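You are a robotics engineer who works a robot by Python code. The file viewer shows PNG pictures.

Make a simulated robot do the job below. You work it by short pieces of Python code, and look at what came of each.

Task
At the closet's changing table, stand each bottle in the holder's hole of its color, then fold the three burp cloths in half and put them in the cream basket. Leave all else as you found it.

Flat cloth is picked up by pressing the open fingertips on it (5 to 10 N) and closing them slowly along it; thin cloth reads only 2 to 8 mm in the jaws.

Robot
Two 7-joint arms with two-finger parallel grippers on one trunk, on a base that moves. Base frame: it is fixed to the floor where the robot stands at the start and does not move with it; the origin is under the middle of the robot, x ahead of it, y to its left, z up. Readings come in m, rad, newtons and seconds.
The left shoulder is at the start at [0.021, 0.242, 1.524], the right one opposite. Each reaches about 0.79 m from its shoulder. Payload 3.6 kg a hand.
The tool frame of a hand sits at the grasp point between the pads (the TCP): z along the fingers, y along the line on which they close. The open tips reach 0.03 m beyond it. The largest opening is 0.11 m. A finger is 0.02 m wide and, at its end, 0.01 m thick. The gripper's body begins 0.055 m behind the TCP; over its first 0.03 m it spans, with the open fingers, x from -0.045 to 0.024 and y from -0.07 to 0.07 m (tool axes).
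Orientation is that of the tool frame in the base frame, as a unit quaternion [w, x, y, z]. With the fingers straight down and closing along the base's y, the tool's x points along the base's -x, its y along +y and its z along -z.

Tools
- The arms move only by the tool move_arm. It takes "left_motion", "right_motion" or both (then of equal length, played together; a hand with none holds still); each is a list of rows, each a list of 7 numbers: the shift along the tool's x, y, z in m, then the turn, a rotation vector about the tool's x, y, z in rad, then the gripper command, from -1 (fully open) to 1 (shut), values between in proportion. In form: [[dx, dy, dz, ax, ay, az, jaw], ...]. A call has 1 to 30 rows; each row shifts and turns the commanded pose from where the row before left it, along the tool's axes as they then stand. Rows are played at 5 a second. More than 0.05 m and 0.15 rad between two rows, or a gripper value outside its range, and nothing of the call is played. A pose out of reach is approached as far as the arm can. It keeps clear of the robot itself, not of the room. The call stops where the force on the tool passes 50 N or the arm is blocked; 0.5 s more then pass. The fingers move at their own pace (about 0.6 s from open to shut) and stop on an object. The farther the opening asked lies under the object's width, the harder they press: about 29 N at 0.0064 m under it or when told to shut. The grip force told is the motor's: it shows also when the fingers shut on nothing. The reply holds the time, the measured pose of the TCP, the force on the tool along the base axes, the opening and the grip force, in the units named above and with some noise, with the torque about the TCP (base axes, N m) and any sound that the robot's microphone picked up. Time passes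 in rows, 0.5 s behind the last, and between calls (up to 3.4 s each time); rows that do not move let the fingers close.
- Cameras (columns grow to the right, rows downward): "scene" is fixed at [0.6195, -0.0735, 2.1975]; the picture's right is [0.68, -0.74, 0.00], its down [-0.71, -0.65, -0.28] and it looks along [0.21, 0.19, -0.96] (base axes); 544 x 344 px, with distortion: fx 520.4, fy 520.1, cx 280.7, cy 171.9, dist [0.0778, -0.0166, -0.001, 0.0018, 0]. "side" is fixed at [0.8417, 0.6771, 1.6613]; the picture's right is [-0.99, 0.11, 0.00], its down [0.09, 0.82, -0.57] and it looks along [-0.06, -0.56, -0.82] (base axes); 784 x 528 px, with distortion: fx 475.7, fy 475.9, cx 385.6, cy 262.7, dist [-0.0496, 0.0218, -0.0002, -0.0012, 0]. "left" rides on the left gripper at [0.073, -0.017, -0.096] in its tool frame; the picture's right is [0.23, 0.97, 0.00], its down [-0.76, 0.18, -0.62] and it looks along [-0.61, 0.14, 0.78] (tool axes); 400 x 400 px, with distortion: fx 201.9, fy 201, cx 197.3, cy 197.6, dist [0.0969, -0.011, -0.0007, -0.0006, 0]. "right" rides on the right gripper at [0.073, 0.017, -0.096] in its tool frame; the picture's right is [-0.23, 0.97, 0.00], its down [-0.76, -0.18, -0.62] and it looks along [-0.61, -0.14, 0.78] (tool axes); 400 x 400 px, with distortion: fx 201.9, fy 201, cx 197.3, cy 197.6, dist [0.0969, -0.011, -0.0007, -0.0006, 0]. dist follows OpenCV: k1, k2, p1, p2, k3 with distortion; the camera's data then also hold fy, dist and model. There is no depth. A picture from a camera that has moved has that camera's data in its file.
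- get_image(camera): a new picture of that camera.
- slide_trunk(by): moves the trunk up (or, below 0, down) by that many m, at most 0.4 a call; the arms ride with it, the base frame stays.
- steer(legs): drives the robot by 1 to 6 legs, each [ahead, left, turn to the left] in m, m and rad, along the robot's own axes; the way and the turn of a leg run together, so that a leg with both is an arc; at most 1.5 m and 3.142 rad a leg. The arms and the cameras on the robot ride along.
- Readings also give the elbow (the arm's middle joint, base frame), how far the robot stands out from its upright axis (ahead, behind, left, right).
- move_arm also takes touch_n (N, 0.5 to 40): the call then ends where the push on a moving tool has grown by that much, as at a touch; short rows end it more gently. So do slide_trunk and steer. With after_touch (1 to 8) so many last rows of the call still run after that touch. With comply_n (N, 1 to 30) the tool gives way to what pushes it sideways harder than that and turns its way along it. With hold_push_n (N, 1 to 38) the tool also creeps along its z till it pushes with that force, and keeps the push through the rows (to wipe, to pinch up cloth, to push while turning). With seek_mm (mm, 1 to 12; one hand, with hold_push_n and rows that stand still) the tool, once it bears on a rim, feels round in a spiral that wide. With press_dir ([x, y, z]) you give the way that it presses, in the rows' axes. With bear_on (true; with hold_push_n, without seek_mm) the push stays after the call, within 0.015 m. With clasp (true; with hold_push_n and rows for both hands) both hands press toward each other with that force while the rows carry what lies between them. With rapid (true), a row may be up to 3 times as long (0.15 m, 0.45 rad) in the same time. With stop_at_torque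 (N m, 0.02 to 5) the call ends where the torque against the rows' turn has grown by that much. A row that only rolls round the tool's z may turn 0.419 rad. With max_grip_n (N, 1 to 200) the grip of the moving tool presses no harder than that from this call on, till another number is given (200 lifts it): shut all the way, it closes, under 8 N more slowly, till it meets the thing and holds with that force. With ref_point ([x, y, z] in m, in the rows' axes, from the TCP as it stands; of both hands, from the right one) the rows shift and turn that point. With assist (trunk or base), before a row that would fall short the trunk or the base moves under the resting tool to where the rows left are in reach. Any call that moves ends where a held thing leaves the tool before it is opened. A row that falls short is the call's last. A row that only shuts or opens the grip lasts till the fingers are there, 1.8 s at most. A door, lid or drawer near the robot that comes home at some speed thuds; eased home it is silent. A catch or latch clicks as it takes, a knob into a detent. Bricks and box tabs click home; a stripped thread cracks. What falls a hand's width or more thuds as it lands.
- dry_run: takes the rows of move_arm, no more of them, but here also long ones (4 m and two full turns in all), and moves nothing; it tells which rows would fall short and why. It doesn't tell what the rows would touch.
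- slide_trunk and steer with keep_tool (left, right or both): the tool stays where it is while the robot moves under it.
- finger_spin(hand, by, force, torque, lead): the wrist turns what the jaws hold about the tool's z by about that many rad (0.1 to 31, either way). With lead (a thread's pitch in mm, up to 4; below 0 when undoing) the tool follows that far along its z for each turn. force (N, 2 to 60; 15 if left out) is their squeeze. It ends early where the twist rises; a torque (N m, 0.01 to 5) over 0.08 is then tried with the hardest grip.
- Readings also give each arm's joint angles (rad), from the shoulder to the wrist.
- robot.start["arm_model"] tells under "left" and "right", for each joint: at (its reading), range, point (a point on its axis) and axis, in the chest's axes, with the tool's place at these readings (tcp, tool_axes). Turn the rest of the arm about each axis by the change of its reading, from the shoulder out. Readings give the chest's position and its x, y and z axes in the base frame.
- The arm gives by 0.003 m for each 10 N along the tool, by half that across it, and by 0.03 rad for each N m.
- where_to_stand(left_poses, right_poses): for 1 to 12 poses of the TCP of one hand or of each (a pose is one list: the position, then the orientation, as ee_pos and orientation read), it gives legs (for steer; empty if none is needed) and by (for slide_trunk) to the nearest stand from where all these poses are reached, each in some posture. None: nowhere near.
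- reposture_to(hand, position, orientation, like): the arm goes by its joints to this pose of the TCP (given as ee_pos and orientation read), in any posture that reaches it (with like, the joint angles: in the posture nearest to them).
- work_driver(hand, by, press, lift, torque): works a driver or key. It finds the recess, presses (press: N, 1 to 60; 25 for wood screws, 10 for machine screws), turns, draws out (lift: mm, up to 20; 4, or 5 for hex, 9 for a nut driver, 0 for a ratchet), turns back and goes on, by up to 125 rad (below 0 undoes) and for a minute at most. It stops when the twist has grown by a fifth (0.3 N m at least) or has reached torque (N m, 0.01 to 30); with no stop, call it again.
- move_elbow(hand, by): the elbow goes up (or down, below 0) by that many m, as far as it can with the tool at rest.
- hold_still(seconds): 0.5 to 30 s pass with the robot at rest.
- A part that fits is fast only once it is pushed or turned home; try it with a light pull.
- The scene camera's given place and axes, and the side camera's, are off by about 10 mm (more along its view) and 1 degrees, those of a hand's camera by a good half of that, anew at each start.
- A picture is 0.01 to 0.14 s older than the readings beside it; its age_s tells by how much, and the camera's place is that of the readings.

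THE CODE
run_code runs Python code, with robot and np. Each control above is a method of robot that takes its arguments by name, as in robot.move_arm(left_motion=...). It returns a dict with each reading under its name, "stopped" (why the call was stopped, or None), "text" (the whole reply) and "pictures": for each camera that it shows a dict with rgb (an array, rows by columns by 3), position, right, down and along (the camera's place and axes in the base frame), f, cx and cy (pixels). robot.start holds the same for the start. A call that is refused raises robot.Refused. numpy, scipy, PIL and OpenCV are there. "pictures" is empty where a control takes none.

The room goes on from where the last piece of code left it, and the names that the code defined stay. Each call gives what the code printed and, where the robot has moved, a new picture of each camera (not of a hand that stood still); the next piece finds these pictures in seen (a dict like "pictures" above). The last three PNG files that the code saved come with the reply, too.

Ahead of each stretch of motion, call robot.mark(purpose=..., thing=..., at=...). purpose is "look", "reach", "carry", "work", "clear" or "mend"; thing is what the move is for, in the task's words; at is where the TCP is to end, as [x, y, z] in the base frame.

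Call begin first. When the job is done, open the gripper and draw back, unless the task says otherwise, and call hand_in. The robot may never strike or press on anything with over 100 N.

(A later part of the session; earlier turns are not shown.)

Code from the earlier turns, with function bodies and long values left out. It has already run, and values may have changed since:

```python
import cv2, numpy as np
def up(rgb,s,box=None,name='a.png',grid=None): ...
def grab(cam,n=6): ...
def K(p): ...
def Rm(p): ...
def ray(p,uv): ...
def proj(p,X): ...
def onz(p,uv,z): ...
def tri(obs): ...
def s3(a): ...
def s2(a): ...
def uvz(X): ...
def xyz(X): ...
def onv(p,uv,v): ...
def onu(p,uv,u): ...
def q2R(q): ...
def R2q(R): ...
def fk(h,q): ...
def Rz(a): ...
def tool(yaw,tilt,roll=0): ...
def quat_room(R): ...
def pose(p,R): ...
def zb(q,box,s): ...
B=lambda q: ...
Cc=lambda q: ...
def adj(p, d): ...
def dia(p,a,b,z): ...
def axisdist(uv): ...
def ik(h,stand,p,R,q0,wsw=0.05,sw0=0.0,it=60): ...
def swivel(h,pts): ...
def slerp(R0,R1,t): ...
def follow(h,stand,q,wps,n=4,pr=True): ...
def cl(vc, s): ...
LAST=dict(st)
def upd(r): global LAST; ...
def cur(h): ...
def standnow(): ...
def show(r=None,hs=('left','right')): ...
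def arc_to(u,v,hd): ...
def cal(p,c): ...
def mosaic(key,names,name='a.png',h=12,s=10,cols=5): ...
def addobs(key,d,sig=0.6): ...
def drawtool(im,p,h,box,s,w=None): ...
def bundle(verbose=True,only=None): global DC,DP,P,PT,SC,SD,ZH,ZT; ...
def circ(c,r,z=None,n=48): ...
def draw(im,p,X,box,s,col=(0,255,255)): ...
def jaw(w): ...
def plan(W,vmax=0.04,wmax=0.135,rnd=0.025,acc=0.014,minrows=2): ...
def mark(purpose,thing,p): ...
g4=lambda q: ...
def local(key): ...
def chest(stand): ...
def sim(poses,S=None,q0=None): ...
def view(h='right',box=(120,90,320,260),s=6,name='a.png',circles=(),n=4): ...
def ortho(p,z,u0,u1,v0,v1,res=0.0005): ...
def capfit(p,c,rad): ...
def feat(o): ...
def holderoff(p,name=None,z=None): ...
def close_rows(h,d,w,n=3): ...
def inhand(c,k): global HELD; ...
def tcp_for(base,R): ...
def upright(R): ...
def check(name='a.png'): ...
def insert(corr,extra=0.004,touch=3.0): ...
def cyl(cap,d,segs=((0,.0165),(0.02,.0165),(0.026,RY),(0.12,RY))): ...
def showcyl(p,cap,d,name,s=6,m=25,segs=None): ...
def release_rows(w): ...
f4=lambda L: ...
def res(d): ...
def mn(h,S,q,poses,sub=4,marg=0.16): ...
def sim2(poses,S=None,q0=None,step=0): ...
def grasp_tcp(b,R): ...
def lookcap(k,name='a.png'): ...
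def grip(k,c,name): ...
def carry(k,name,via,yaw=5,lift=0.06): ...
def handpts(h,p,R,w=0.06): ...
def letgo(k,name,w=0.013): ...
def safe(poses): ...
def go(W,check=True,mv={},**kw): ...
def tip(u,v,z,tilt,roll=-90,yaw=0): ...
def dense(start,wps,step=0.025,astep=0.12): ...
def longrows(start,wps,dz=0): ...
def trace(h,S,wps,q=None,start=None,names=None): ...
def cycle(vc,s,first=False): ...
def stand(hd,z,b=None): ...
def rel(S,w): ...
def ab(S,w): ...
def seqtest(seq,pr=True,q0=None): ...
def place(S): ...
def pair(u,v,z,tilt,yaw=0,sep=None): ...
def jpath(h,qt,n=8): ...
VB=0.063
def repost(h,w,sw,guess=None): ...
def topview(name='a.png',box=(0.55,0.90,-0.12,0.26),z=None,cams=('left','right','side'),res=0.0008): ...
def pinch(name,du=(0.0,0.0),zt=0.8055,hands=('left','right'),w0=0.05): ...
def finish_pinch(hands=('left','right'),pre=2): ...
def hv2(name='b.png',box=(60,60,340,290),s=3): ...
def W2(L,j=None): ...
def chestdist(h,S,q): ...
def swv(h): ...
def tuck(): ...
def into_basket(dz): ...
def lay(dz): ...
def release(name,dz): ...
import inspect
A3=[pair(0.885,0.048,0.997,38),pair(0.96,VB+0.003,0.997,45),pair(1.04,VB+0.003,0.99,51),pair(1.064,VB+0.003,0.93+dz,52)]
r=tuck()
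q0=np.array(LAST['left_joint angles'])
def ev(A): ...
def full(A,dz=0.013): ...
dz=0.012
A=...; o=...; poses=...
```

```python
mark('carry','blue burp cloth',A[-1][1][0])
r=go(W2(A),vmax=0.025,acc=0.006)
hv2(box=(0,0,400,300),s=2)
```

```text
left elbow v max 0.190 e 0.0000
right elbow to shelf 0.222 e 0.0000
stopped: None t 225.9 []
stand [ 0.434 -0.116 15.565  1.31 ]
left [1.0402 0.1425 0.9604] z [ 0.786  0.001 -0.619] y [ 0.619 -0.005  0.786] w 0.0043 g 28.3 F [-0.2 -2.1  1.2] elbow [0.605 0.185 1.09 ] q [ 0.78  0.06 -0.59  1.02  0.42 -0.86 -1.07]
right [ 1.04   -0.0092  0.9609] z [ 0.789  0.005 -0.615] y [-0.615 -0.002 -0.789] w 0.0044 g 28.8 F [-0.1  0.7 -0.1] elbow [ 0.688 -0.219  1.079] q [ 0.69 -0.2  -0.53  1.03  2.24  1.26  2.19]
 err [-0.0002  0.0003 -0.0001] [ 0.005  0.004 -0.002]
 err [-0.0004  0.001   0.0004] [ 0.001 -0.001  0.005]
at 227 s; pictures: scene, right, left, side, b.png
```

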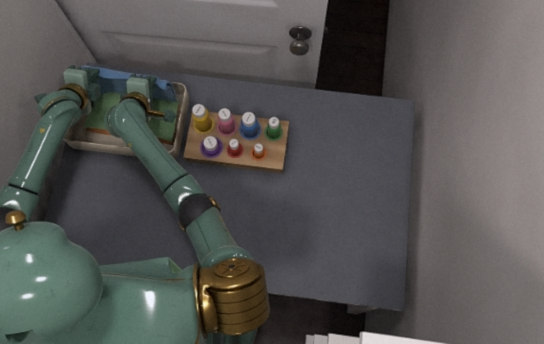

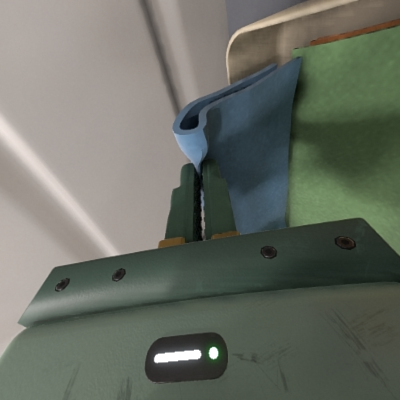

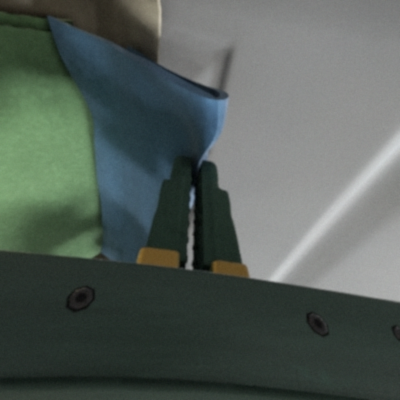

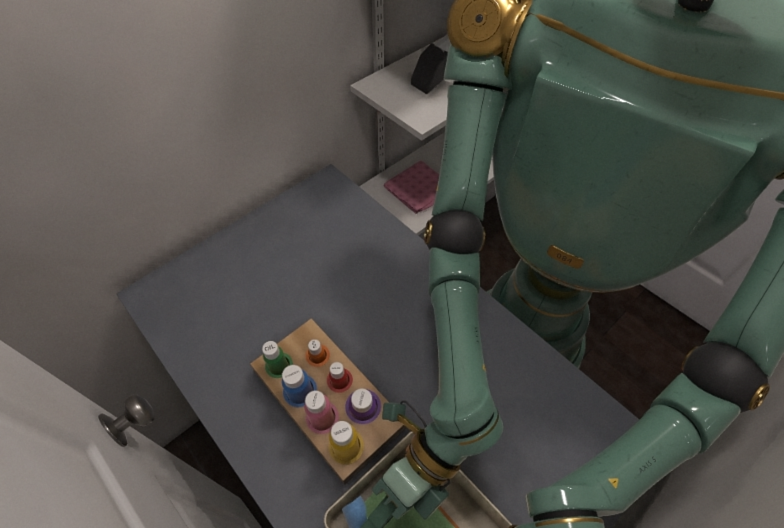

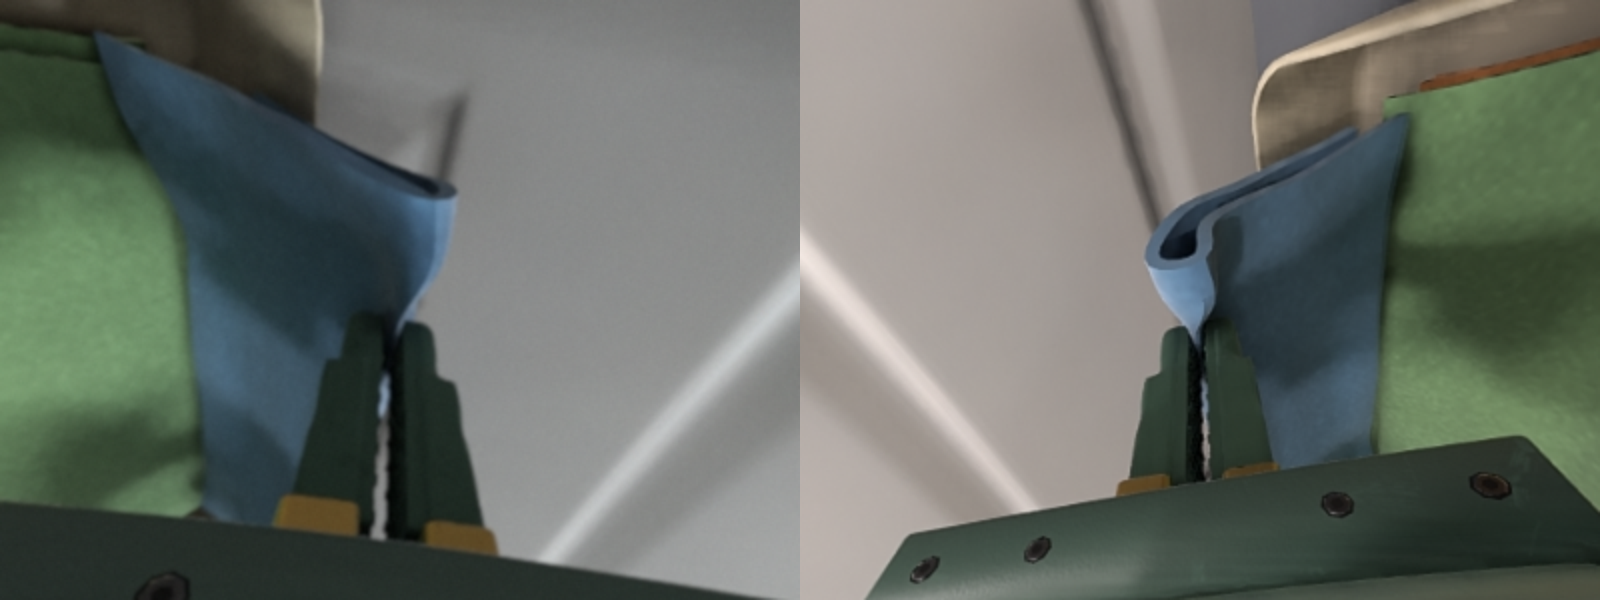

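```python
print(cur('left')[0],cur('right')[0])
mark('carry','blue burp cloth',pair(0.962,VB+0.003,0.828+0.013,27)[1][0])
r=lay(0.013)
hv2(box=(0,0,400,300),s=2)
```

```text
[1.0402 0.1425 0.9604] [ 1.04   -0.0092  0.9609]
left elbow v max 0.187 e 0.0000
right elbow to shelf 0.333 e 0.0000
stopped: None t 229.8 []
stand [ 0.434 -0.116 15.565  1.31 ]
left [0.9479 0.1411 0.8674] z [ 0.455  0.    -0.89 ] y [0.89  0.003 0.455] w 0.0043 g 28.8 F [-0.2 -0.6  1.3] elbow [0.576 0.182 1.065] q [ 0.66  0.08 -0.56  1.08  0.63 -1.3  -1.  ]
right [ 0.9481 -0.0103  0.8681] z [ 0.457 -0.004 -0.89 ] y [-0.89   0.001 -0.457] w 0.0044 g 28.9 F [ 0.5  0.7 -0.1] elbow [ 0.662 -0.218  1.062] q [ 0.59 -0.22 -0.51  1.02  2.42  1.51  2.  ]
 err [-0.0005 -0.0011 -0.0003] [-0.001 -0.001  0.003]
 err [-0.0003 -0.0001  0.0004] [-0.003 -0.003 -0.003]
at 230 s; pictures: scene, right, left, side, b.png
```

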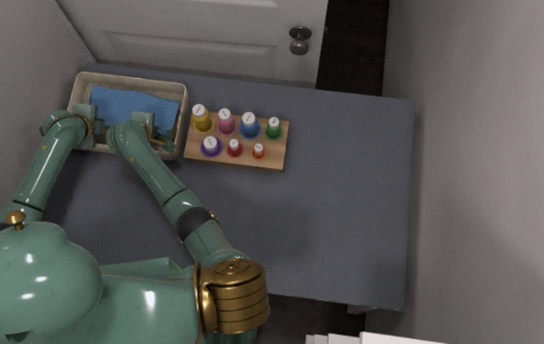

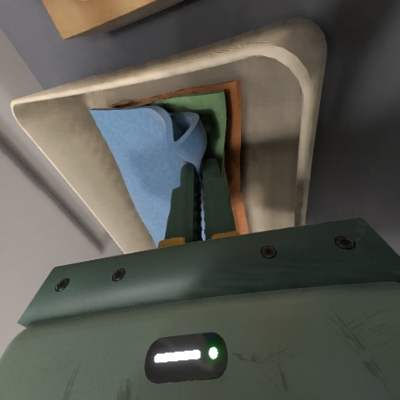

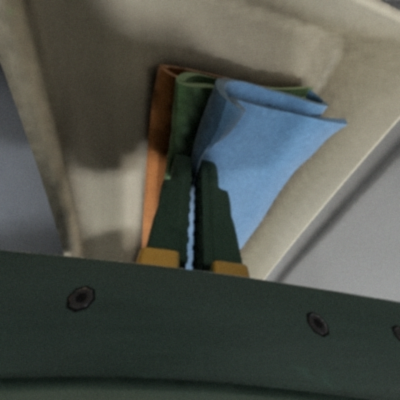

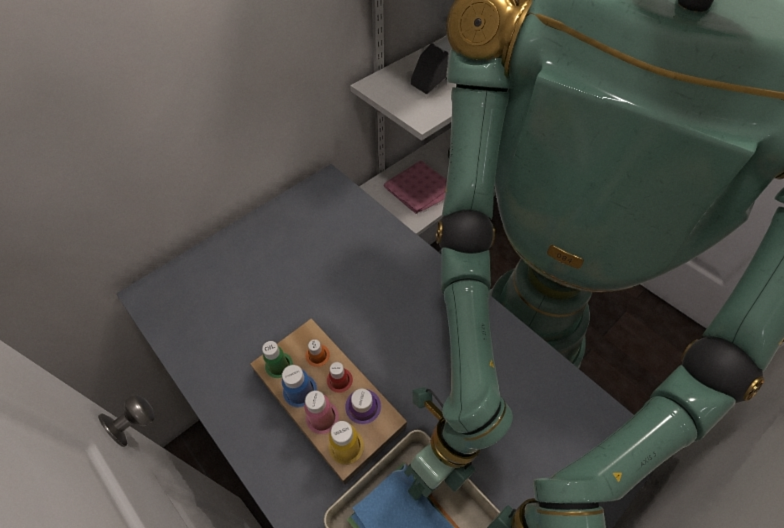

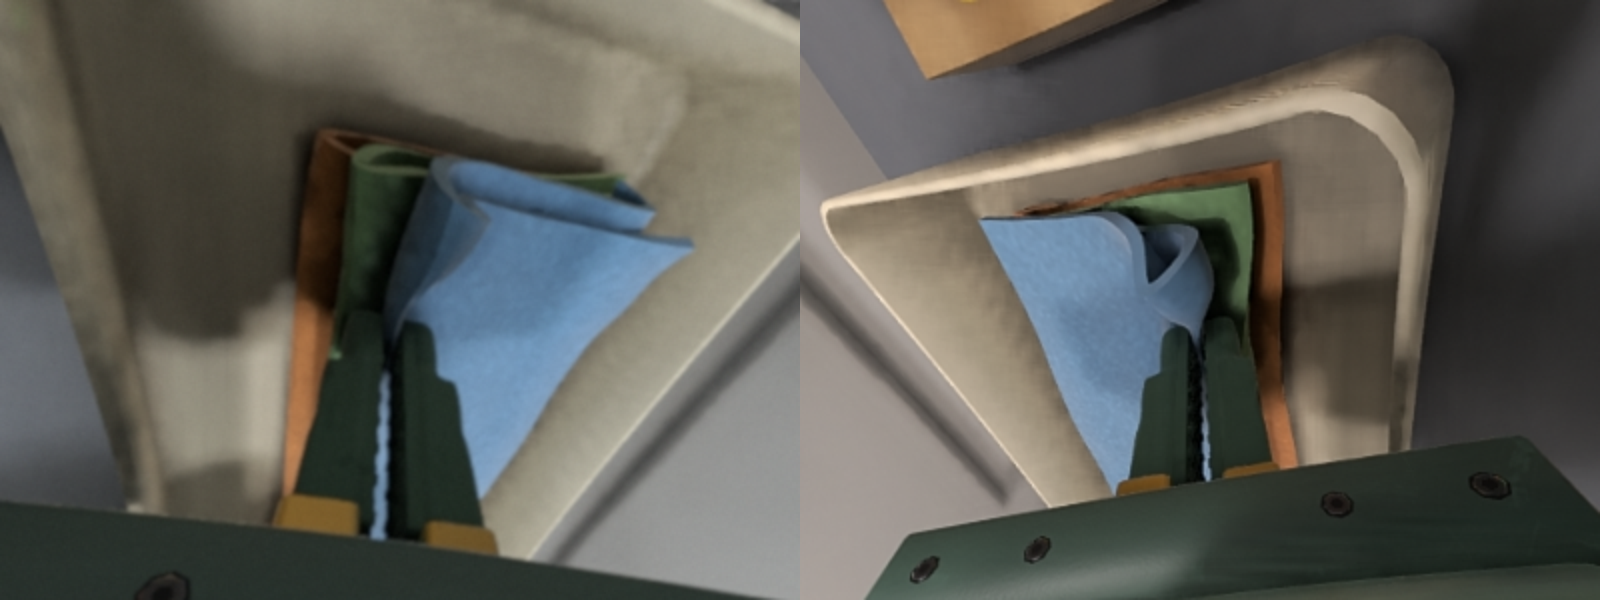

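```python
r=release('blue burp cloth',0.014)
hv2(box=(0,0,400,300),s=2)
```

```text
left elbow v max 0.181 e 0.0000
right elbow to shelf 0.328 e 0.0000
stopped: None t 232.3 []
stand [ 0.434 -0.116 15.565  1.31 ]
left [0.9156 0.1389 0.9285] z [ 0.309  0.001 -0.951] y [0.951 0.    0.309] w 0.0183 g 0.1 F [-0.1 -0.5  1. ] elbow [0.574 0.179 1.063] q [ 0.64  0.06 -0.46  1.33  0.83 -1.84 -0.82]
right [ 0.9153 -0.0135  0.9289] z [ 0.307 -0.002 -0.952] y [-0.952  0.    -0.307] w 0.0185 g 0.1 F [ 0.  -0.1 -0.3] elbow [ 0.673 -0.232  1.062] q [ 0.61 -0.16 -0.58  1.29  2.41  2.    1.76]
 err [-0.0002 -0.0003 -0.    ] [0.001 0.    0.001]
 err [-0.0004 -0.0003  0.0004] [-0.002  0.002 -0.001]
at 232 s; pictures: scene, right, left, side, b.png
```

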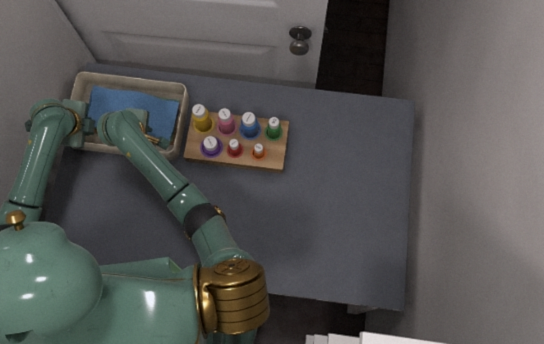

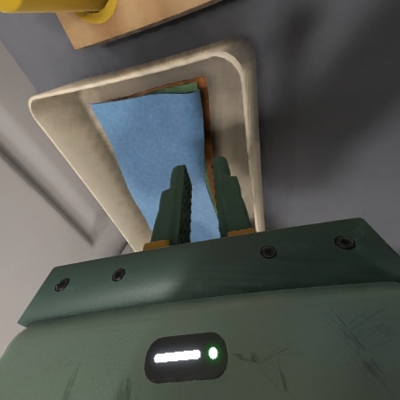

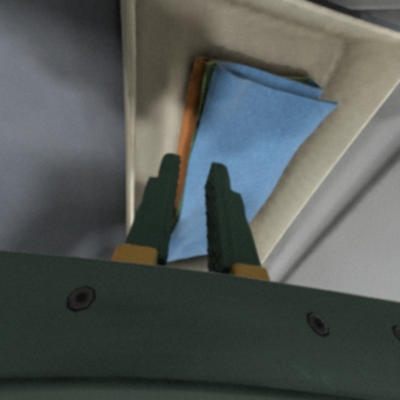

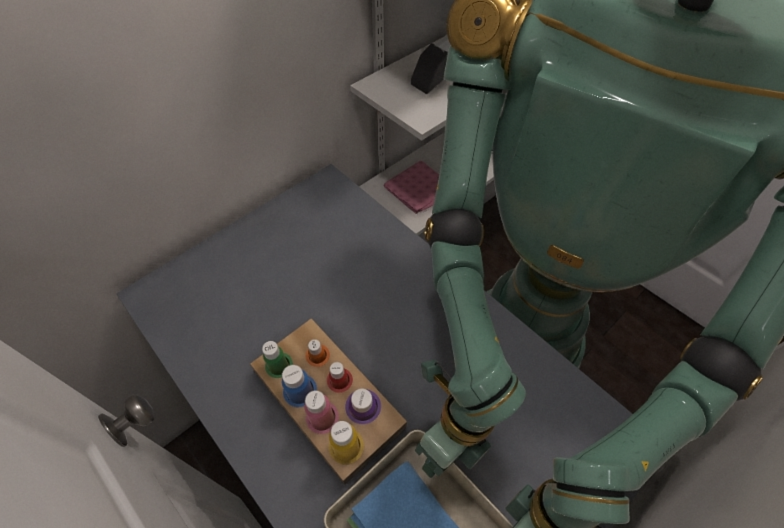

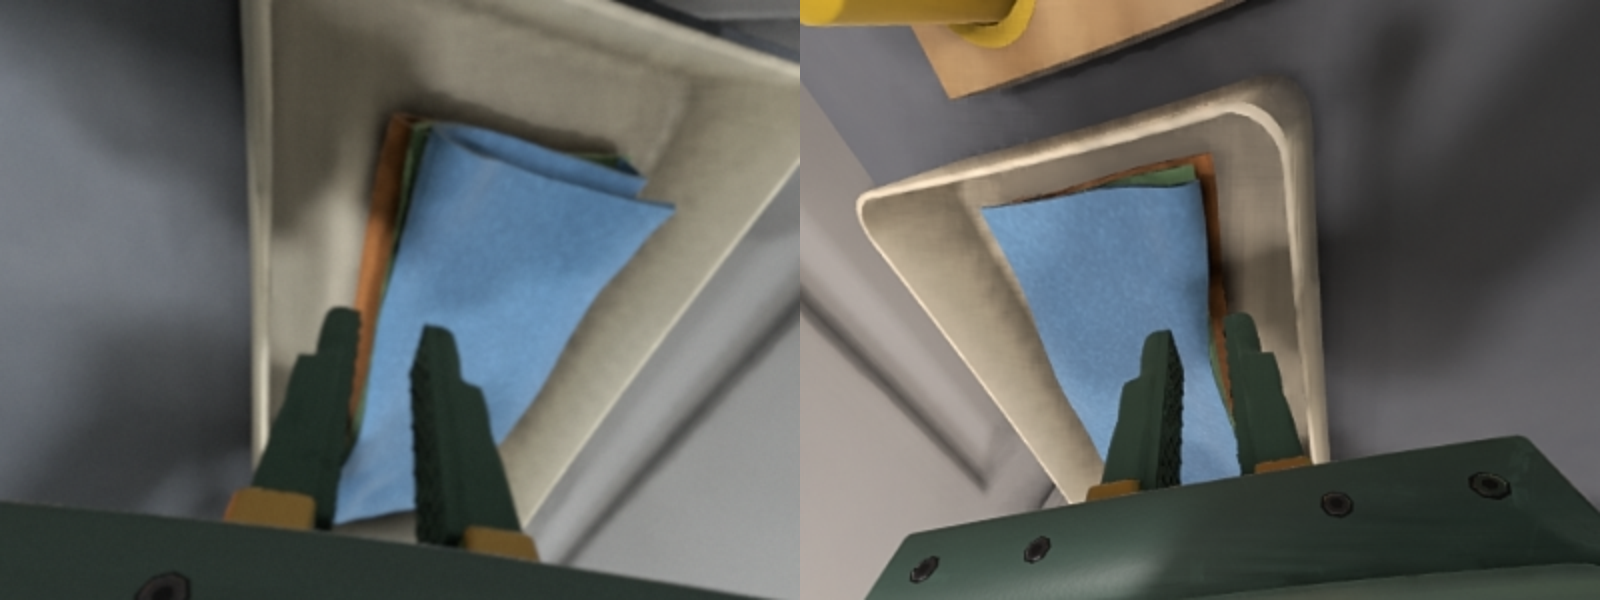

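```python
import cv2
def ray_room(pic,px,py,dist):
    K=np.array([[pic['f'],0,pic['cx']],[0,pic.get('fy',pic['f']),pic['cy']],[0,0,1]])
    n=cv2.undistortPoints(np.array([[[px,py]]],float),K,np.array(dist))[0,0]
    d=n[0]*np.array(pic['right'])+n[1]*np.array(pic['down'])+np.array(pic['along'])
    return np.array(pic['position']),d
def onz(pic,px,py,z,dist=[0.0969,-0.011,-0.0007,-0.0006,0]):
    o,d=ray_room(pic,px,py,dist); return uvz(o+d*(z-o[2])/d[2])
L=seen['left'];R_=seen['right']
for z in (0.825,0.835,0.845):
    print(z,'top corner',onz(L,338,102,z).round(3),'under corner',onz(L,323,89,z).round(3),'fold L',onz(L,217,62,z).round(3),'| R corner',onz(R_,91,103,z).round(3),'fold R',onz(R_,198,91,z).round(3))
from PIL import Image
a=Image.fromarray(L['rgb']).crop((170,30,370,170)).resize((1000,700),Image.BICUBIC)
b=Image.fromarray(R_['rgb']).crop((60,50,260,190)).resize((1000,700),Image.BICUBIC)
im=Image.new('RGB',(2000,700)); im.paste(a,(0,0)); im.paste(b,(1000,0)); im.save('c.png')
for A in ([pair(0.86,0.03,0.93,16),pair(0.77,-0.07,0.95,12)],[pair(0.87,0.04,0.93,18),pair(0.78,-0.04,0.95,15)],[pair(0.87,0.04,0.93,18),pair(0.76,-0.10,0.93,10)]):
    sim2(plan(W2(A,jaw(0.06)),vmax=0.03,acc=0.008)[1])
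```

```text
0.825 top corner [1.107 0.184 0.825] under corner [1.077 0.193 0.825] fold L [0.952 0.195 0.825] | R corner [ 1.062 -0.053  0.825] fold R [ 0.94  -0.047  0.825]
0.835 top corner [1.095 0.185 0.835] under corner [1.066 0.194 0.835] fold L [0.948 0.196 0.835] | R corner [ 1.052 -0.054  0.835] fold R [ 0.936 -0.049  0.835]
0.845 top corner [1.082 0.187 0.845] under corner [1.055 0.195 0.845] fold L [0.943 0.197 0.845] | R corner [ 1.042 -0.056  0.845] fold R [ 0.933 -0.051  0.845]
left 10 rows e 0.0000 sw -6.0 19.0 elbow min [0.481 0.056 1.017] max [0.57  0.178 1.059] q end [ 0.21 -0.24 -0.51  1.96  0.92 -2.67 -0.29]
right 10 rows e 0.0000 sw 13.0 43.0 elbow min [ 0.665 -0.411  1.035] max [ 0.687 -0.237  1.059] q end [ 0.53  0.43 -0.95  2.22  2.47  2.7   1.82]
left 10 rows e 0.0000 sw -2.0 19.0 elbow min [0.48  0.083 1.012] max [0.57  0.179 1.06 ] q end [ 0.23 -0.16 -0.47  2.    0.91 -2.57 -0.38]
right 10 rows e 0.0000 sw 13.0 41.0 elbow min [ 0.663 -0.382  1.034] max [ 0.691 -0.236  1.059] q end [ 0.56  0.34 -0.99  2.14  2.39  2.7   1.81]
left 11 rows e 0.0000 sw -6.0 19.0 elbow min [0.475 0.051 1.016] max [0.569 0.179 1.059] q end [ 0.19 -0.24 -0.59  1.9   0.86 -2.59 -0.26]
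right 11 rows e 0.0000 sw 13.0 34.0 elbow min [ 0.635 -0.427  1.027] max [ 0.671 -0.237  1.059] q end [ 0.31  0.43 -0.77  2.25  2.36  2.7   1.63]
at 232 s; pictures: c.png
```

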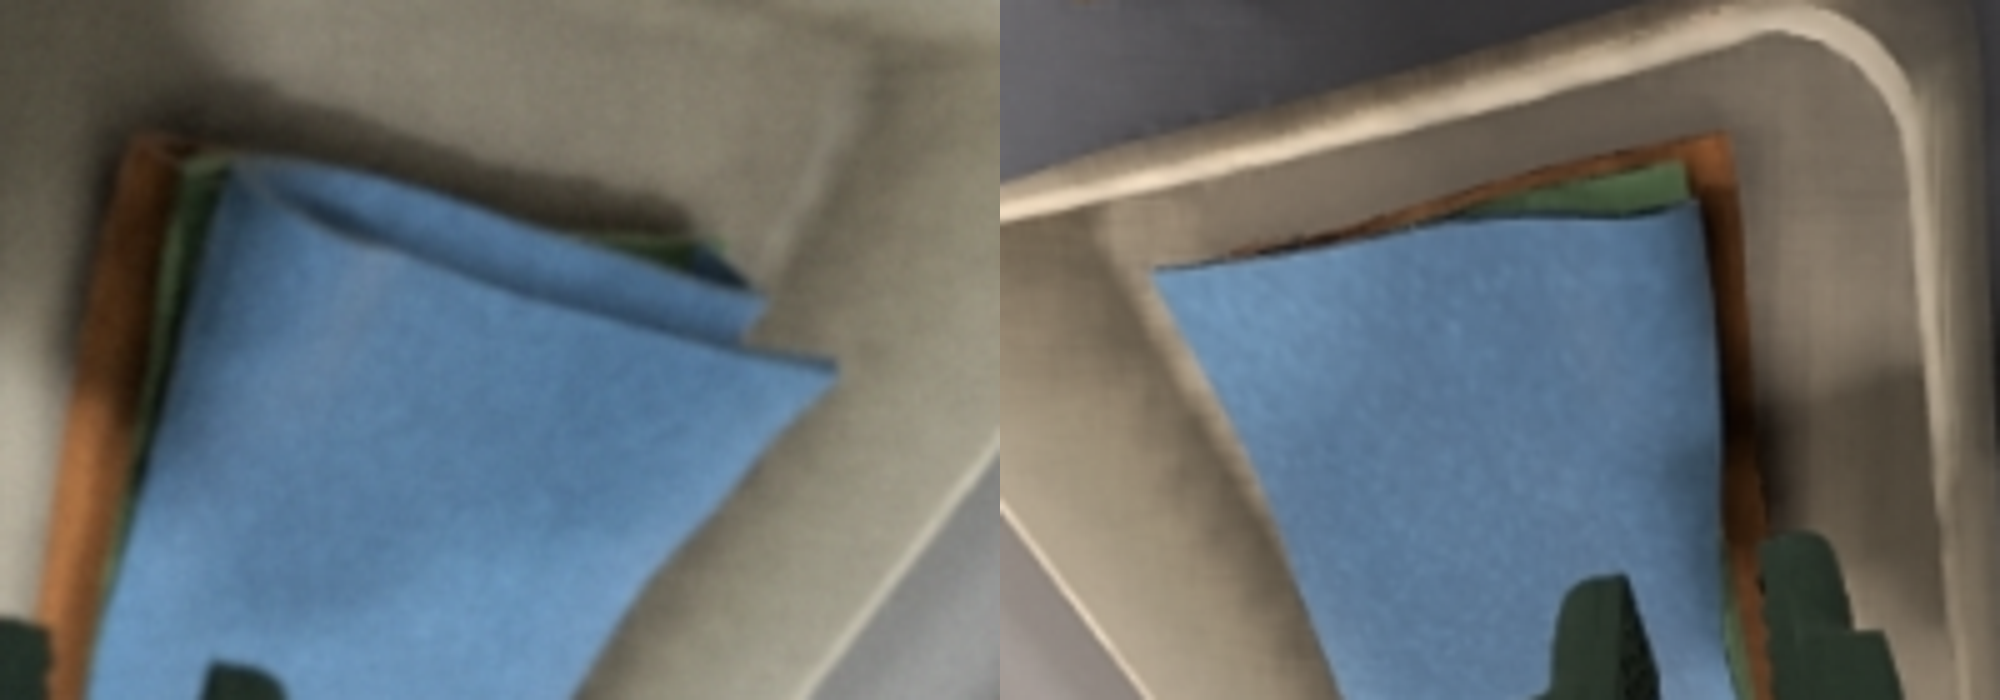

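```python
L1p=grab('left',8); S1p=grab('scene',8); R1p=grab('right',6)
def gam(rgb,g=0.7): return (255*(rgb/255.)**g).astype(np.uint8)
up(gam(L1p['rgb']),12,(270,55,360,135),'a.png')
up(gam(S1p['rgb']),9,(60,60,200,165),'b.png')
def proj(pic,p,dist=[0.0969,-0.011,-0.0007,-0.0006,0]):
    d=np.array(xyz(p))-np.array(pic['position']); c=np.array([d@np.array(pic['right']),d@np.array(pic['down']),d@np.array(pic['along'])])
    K=np.array([[pic['f'],0,pic['cx']],[0,pic.get('fy',pic['f']),pic['cy']],[0,0,1]])
    return cv2.projectPoints(c[None],np.zeros(3),np.zeros(3),K,np.array(dist))[0][0,0]
for z in (0.835,0.825,0.815,0.805): print(z,proj(L1p,[1.066,0.194,z]).round(1))
print(uvz(L1p['position']))
```

```text
0.835 [323.5  88.6]
0.825 [316.3  86. ]
0.815 [309.6  83.5]
0.805 [303.3  81.2]
[0.8693 0.2112 1.0145]
at 232 s; pictures: a.png, b.png
```

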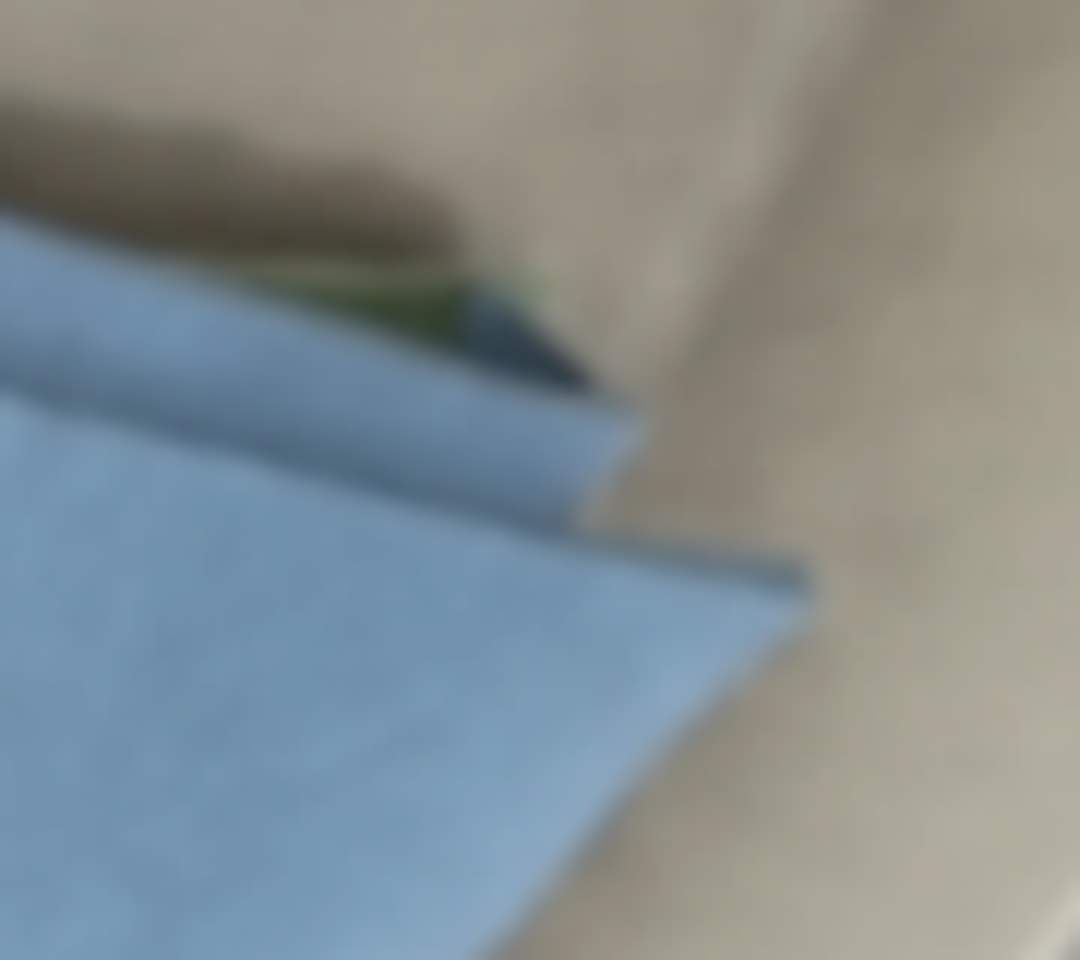

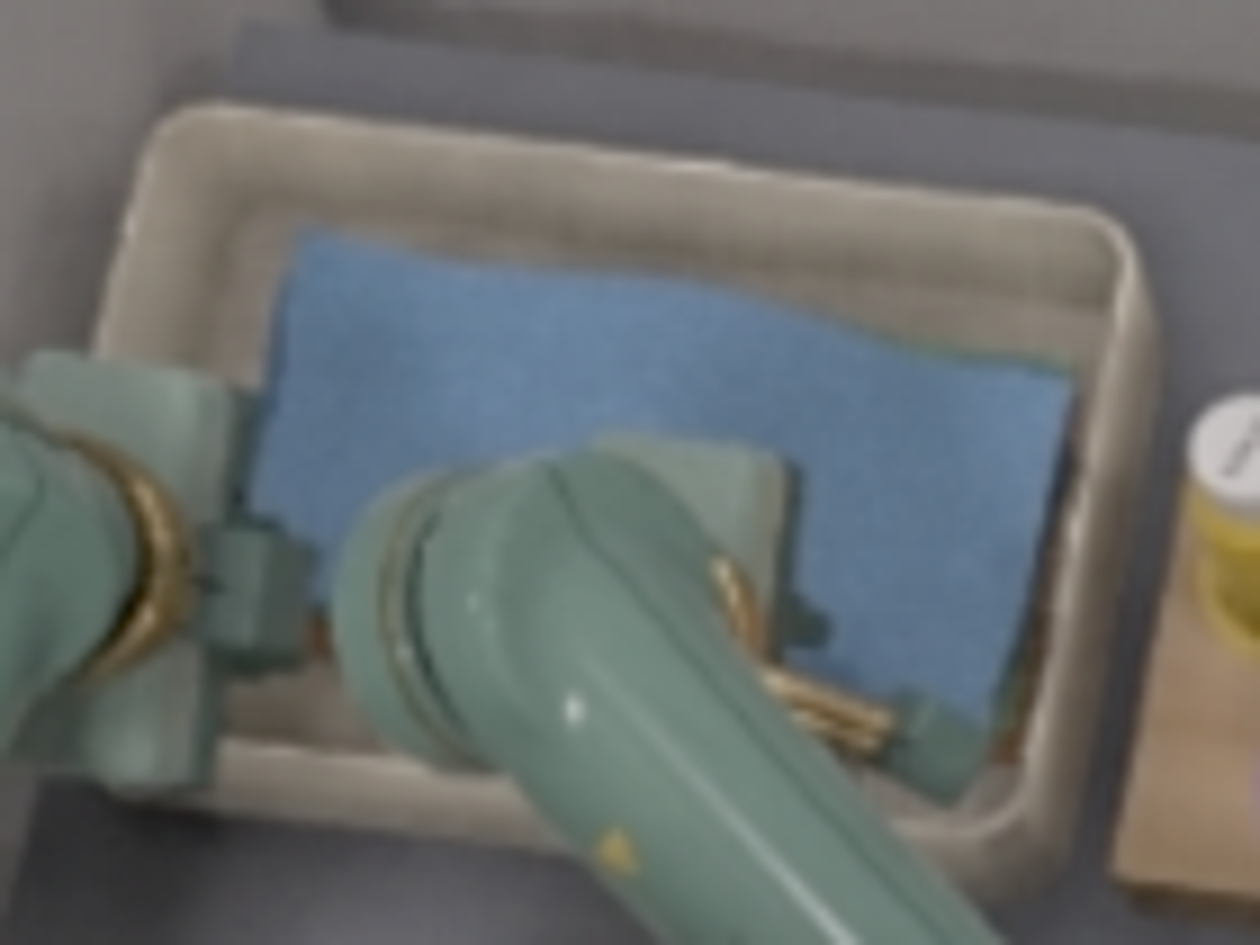

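```python
DH=[0.0969,-0.011,-0.0007,-0.0006,0]
def camL(p,z,y):
    z=np.array(z,float);y=np.array(y,float);z/=np.linalg.norm(z);y-=z*(y@z);y/=np.linalg.norm(y);x=np.cross(y,z);R=np.c_[x,y,z]
    pn,Rn=cur('left')
    o=uvz(L1p['position']); dv=lambda k:uvz(np.array(L1p['position'])+np.array(L1p[k]))-o
    T=R@Rn.T
    return np.array(p)+T@(o-pn),[T@dv(k) for k in('right','down','along')]
def rayc(c,px,py):
    K=np.array([[201.9,0,197.3],[0,201,197.6],[0,0,1]]); n=cv2.undistortPoints(np.array([[[px,py]]],float),K,np.array(DH))[0,0]
    d=n[0]*c[1][0]+n[1]*c[1][1]+c[1][2]; return c[0],d/np.linalg.norm(d)
def tri(rs):
    A=sum(np.eye(3)-np.outer(d,d) for o,d in rs); b=sum((np.eye(3)-np.outer(d,d))@o for o,d in rs); x=np.linalg.solve(A,b)
    return x.round(4),[round(float(np.linalg.norm((np.eye(3)-np.outer(d,d))@(x-o))),4) for o,d in rs]
c0=camL([0.9479,0.1411,0.8674],[0.455,0,-0.89],[0.89,0.003,0.455]); pn,Rn=cur('left'); c1=camL(pn,Rn[:,2],Rn[:,1])
for n,a,b in(('top',(346,121),(337.5,103)),('bend',(327,106),(323.3,89.3)),('tip',(310,89),(310,78.5))):
    print(n,tri([rayc(c0,*a),rayc(c1,*b)]))
print(DC.keys())
try:
    Sp=adj(S1p,DC['scene'])
except Exception as e: print(e); Sp=S1p
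o,d=ray_room(Sp,93.7,85.3,[0.0778,-0.0166,-0.001,0.0018,0]); o2=uvz(o); d2=uvz(o+d)-o2; d2/=np.linalg.norm(d2)
print('top w scene',tri([(o2,d2),rayc(c1,337.5,103)]))
```

```text
top (array([1.0642, 0.1872, 0.8594]), [0.0006, 0.0006])
bend (array([1.052 , 0.1935, 0.8476]), [0.0012, 0.0012])
tip (array([1.0484, 0.1988, 0.8302]), [0.0003, 0.0003])
dict_keys(['scene', 'side', 'left', 'right'])
top w scene (array([1.0701, 0.1839, 0.8509]), [0.0043, 0.0043])
at 232 s; pictures: none, as the robot has not moved
```

```python
for A in ([pair(0.88,0.05,0.95,22),pair(0.81,0.01,0.98,26)],[pair(0.88,0.05,0.945,22),pair(0.80,0.0,0.96,22)],[pair(0.88,0.05,0.95,24),pair(0.82,0.02,1.0,32)]):
    rows,poses=plan(W2(A,-1.0),vmax=0.03,acc=0.008)
    sim2(poses)
    print(robot.dry_run(left_motion=rows['left'],right_motion=rows['right'])['text'][:300])
```

```text
left 9 rows e 0.0000 sw 9.0 19.0 elbow min [0.484 0.143 1.011] max [0.57 0.18 1.06] q end [ 0.29  0.02 -0.44  2.09  0.9  -2.33 -0.5 ]
right 9 rows e 0.0000 sw 13.0 45.0 elbow min [ 0.669 -0.335  1.042] max [ 0.721 -0.235  1.072] q end [ 0.72  0.23 -1.13  2.04  2.25  2.71  1.87]
every row is in reach
left 9 rows e 0.0000 sw 7.0 19.0 elbow min [0.479 0.133 1.009] max [0.569 0.18  1.059] q end [ 0.27 -0.   -0.45  2.05  0.9  -2.37 -0.48]
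right 9 rows e 0.0000 sw 13.0 36.0 elbow min [ 0.665 -0.339  1.036] max [ 0.688 -0.235  1.059] q end [ 0.57  0.21 -1.01  2.04  2.19  2.7   1.74]
every row is in reach
left 8 rows e 0.0000 sw 12.0 19.0 elbow min [0.481 0.16  1.012] max [0.568 0.18  1.059] q end [ 0.3   0.08 -0.44  2.15  0.86 -2.22 -0.55]
right 8 rows e 0.0000 sw 13.0 30.0 elbow min [ 0.633 -0.3    1.024] max [ 0.678 -0.236  1.059] q end [ 0.42 -0.01 -0.85  2.04  1.7   2.73  1.37]
every row is in reach
at 232 s; pictures: scene, side
```

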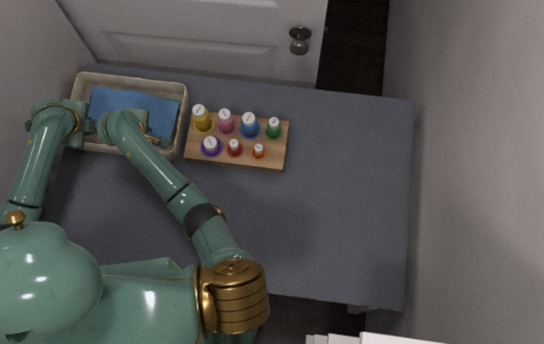

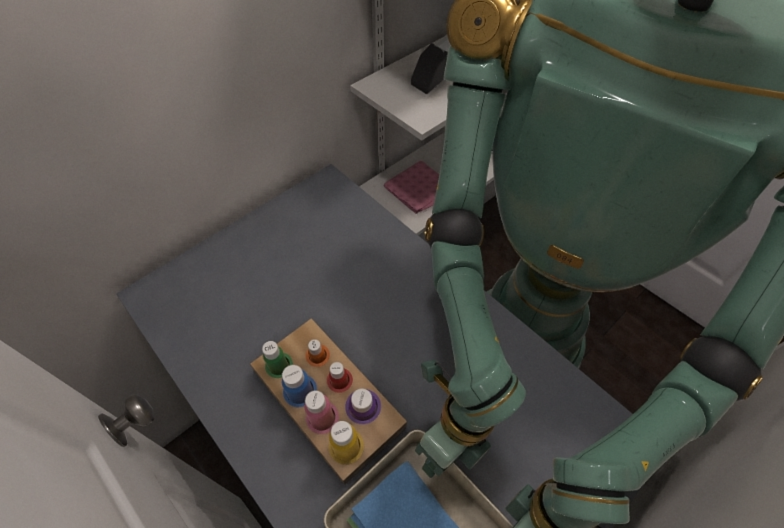

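```python
A=[pair(0.88,0.05,0.95,24),pair(0.82,0.02,1.0,32)]
mark('clear','cream basket',A[-1][1][0])
r=go(W2(A,-1.0),vmax=0.03,acc=0.008)
S2=grab('scene',8); D2=grab('side',6)
up(gam(S2['rgb'],0.8),6,(50,55,305,185),'a.png')
up(gam(D2['rgb'],0.8),4,(235,305,535,528),'b.png')
hv2(box=(0,0,400,300),s=2,name='c.png') if 'name' in inspect.signature(hv2).parameters else None
```

```text
left elbow v max 0.180 e 0.0000
right elbow to shelf 0.261 e 0.0000
stopped: None t 234.4 []
stand [ 0.434 -0.116 15.565  1.31 ]
left [0.8036 0.0968 1.0248] z [ 0.534 -0.004 -0.846] y [0.846 0.004 0.534] w 0.1076 g 0.1 F [ 0.3 -0.6  1.2] elbow [0.479 0.157 1.011] q [ 0.29  0.07 -0.43  2.15  0.84 -2.21 -0.57]
right [ 0.8043 -0.0573  1.0252] z [ 0.533  0.006 -0.846] y [-0.846  0.001 -0.533] w 0.11 g 0.1 F [ 0.2 -0.1 -0.2] elbow [ 0.694 -0.315  1.053] q [ 0.62  0.14 -1.04  2.05  1.91  2.82  1.6 ]
 err [-0.0006  0.0006 -0.0006] [-0.005 -0.004  0.001]
 err [ 0.0002 -0.0011 -0.0002] [ 0.006 -0.003  0.002]
at 234 s; pictures: scene, right, left, side, a.png, b.png, c.png
```

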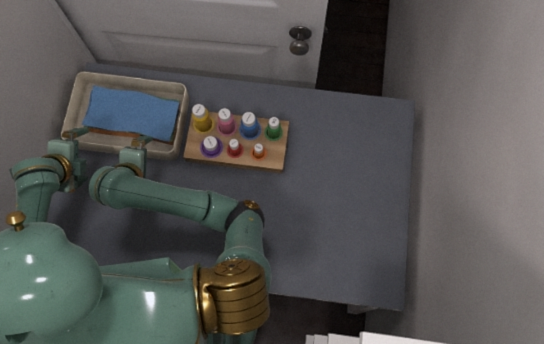

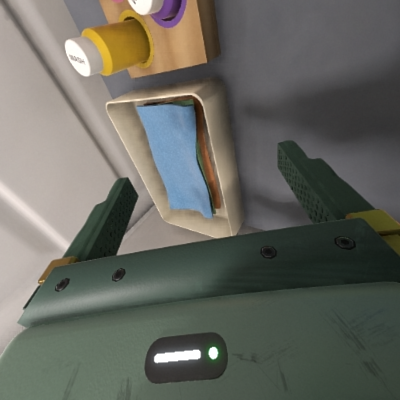

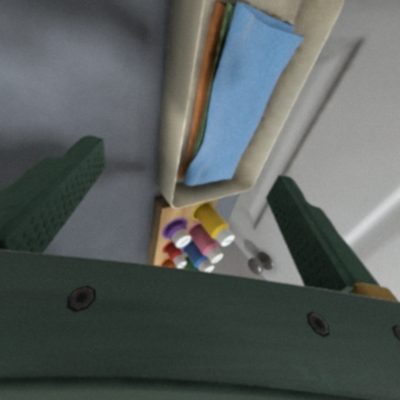

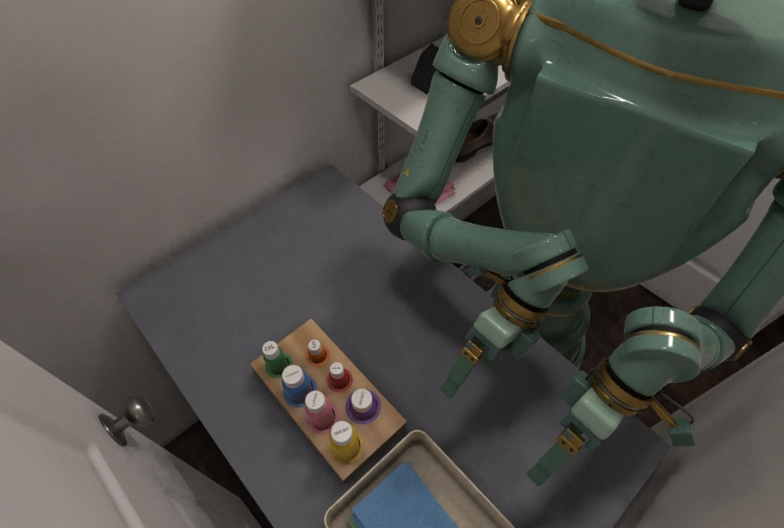

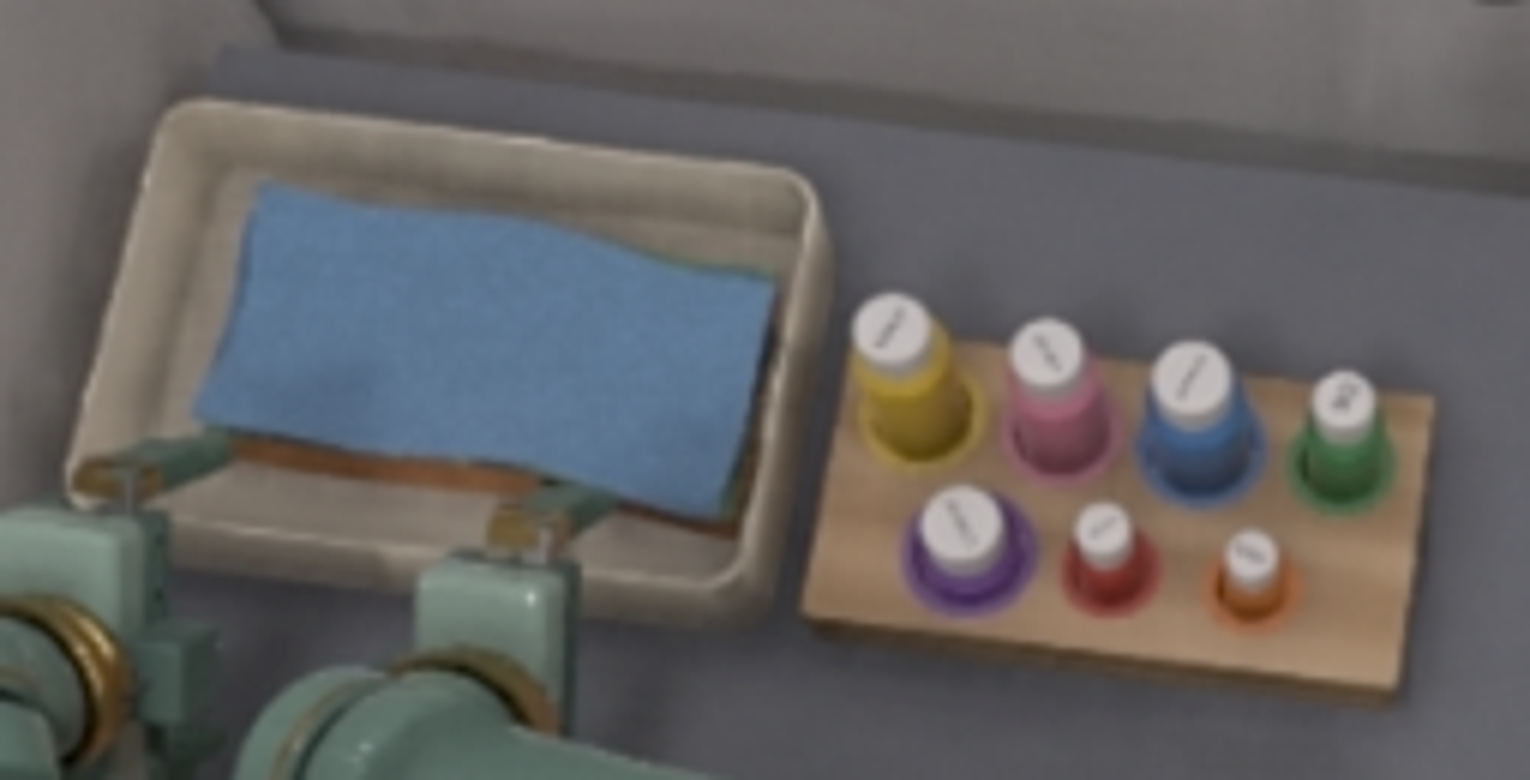

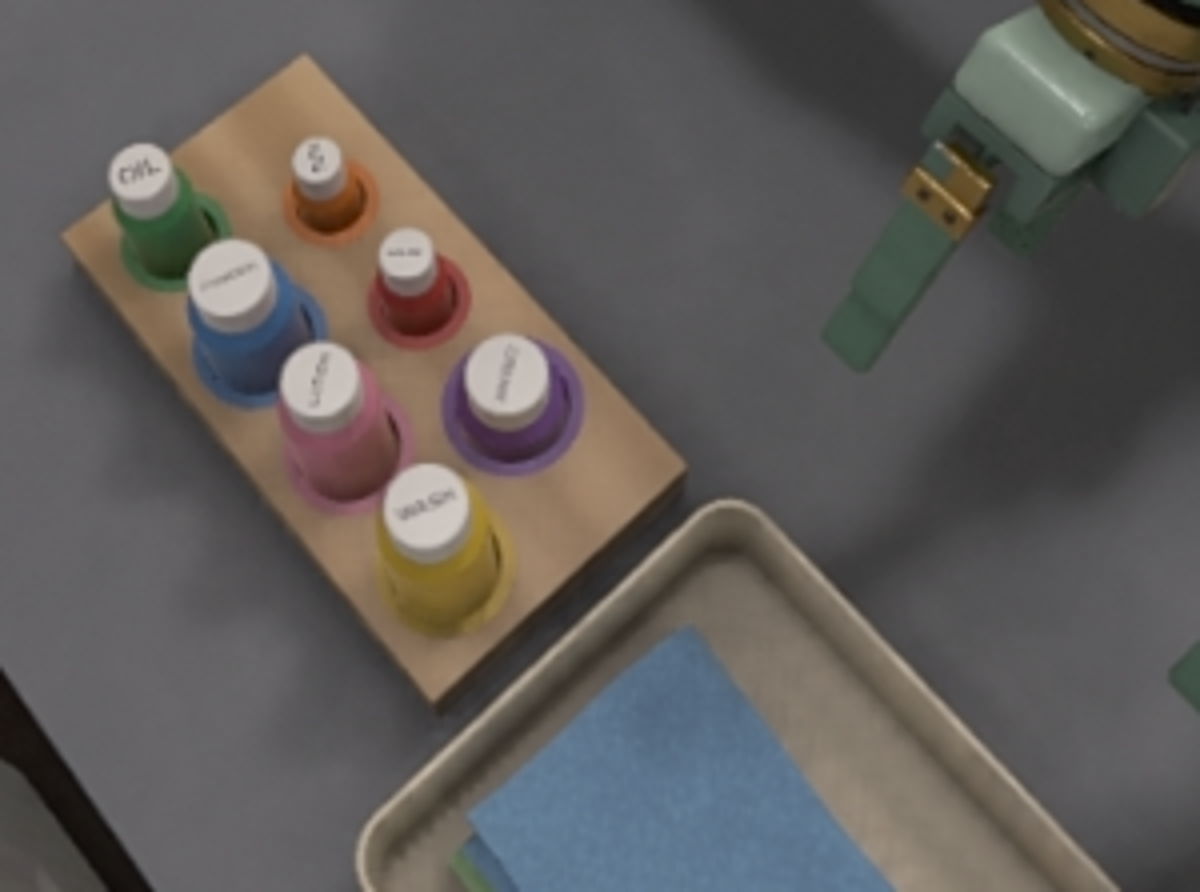

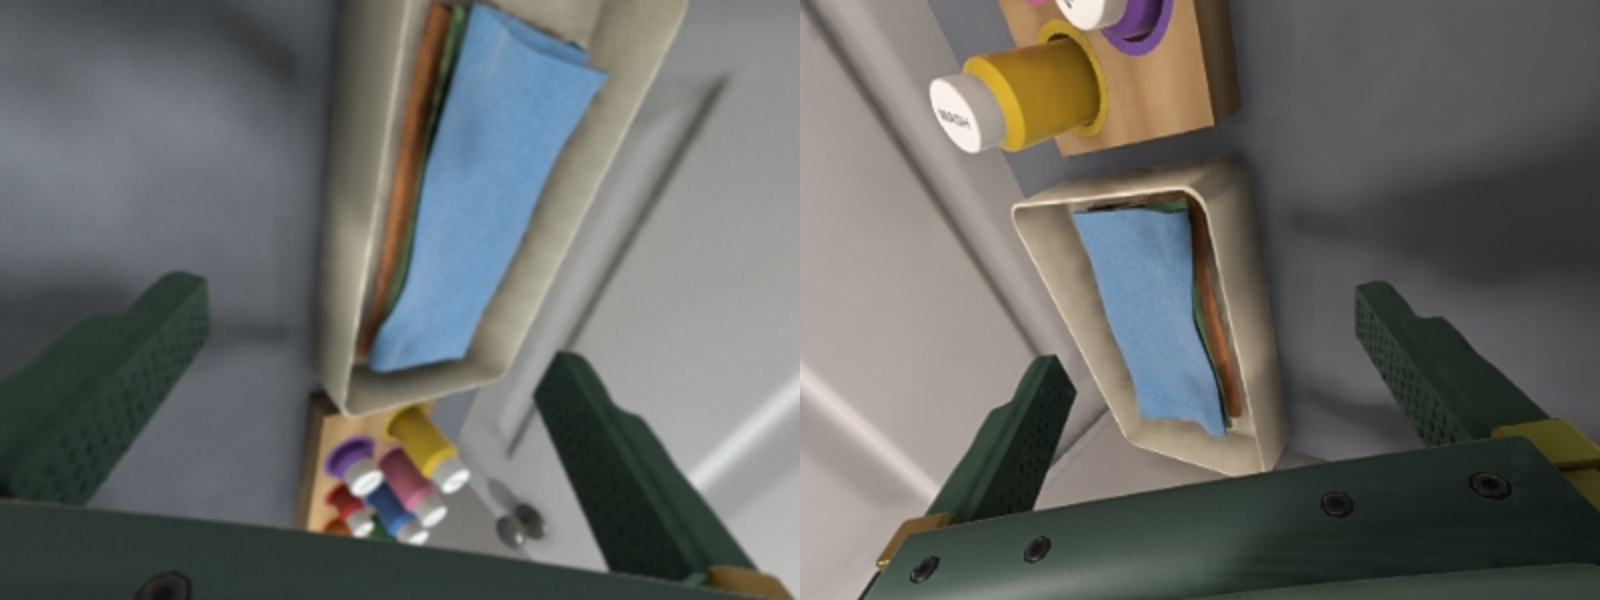

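```python
P0=robot.start['pictures']
Image.fromarray(np.hstack([P0['scene']['rgb'],S2['rgb']])).resize((544*2*2-176,int(344*2*(544*4-176)/(544*4))),Image.BICUBIC).save('a.png')
Image.fromarray(np.hstack([P0['side']['rgb'],D2['rgb']])).save('b.png')
```

```text
at 234 s; pictures: a.png, b.png
```

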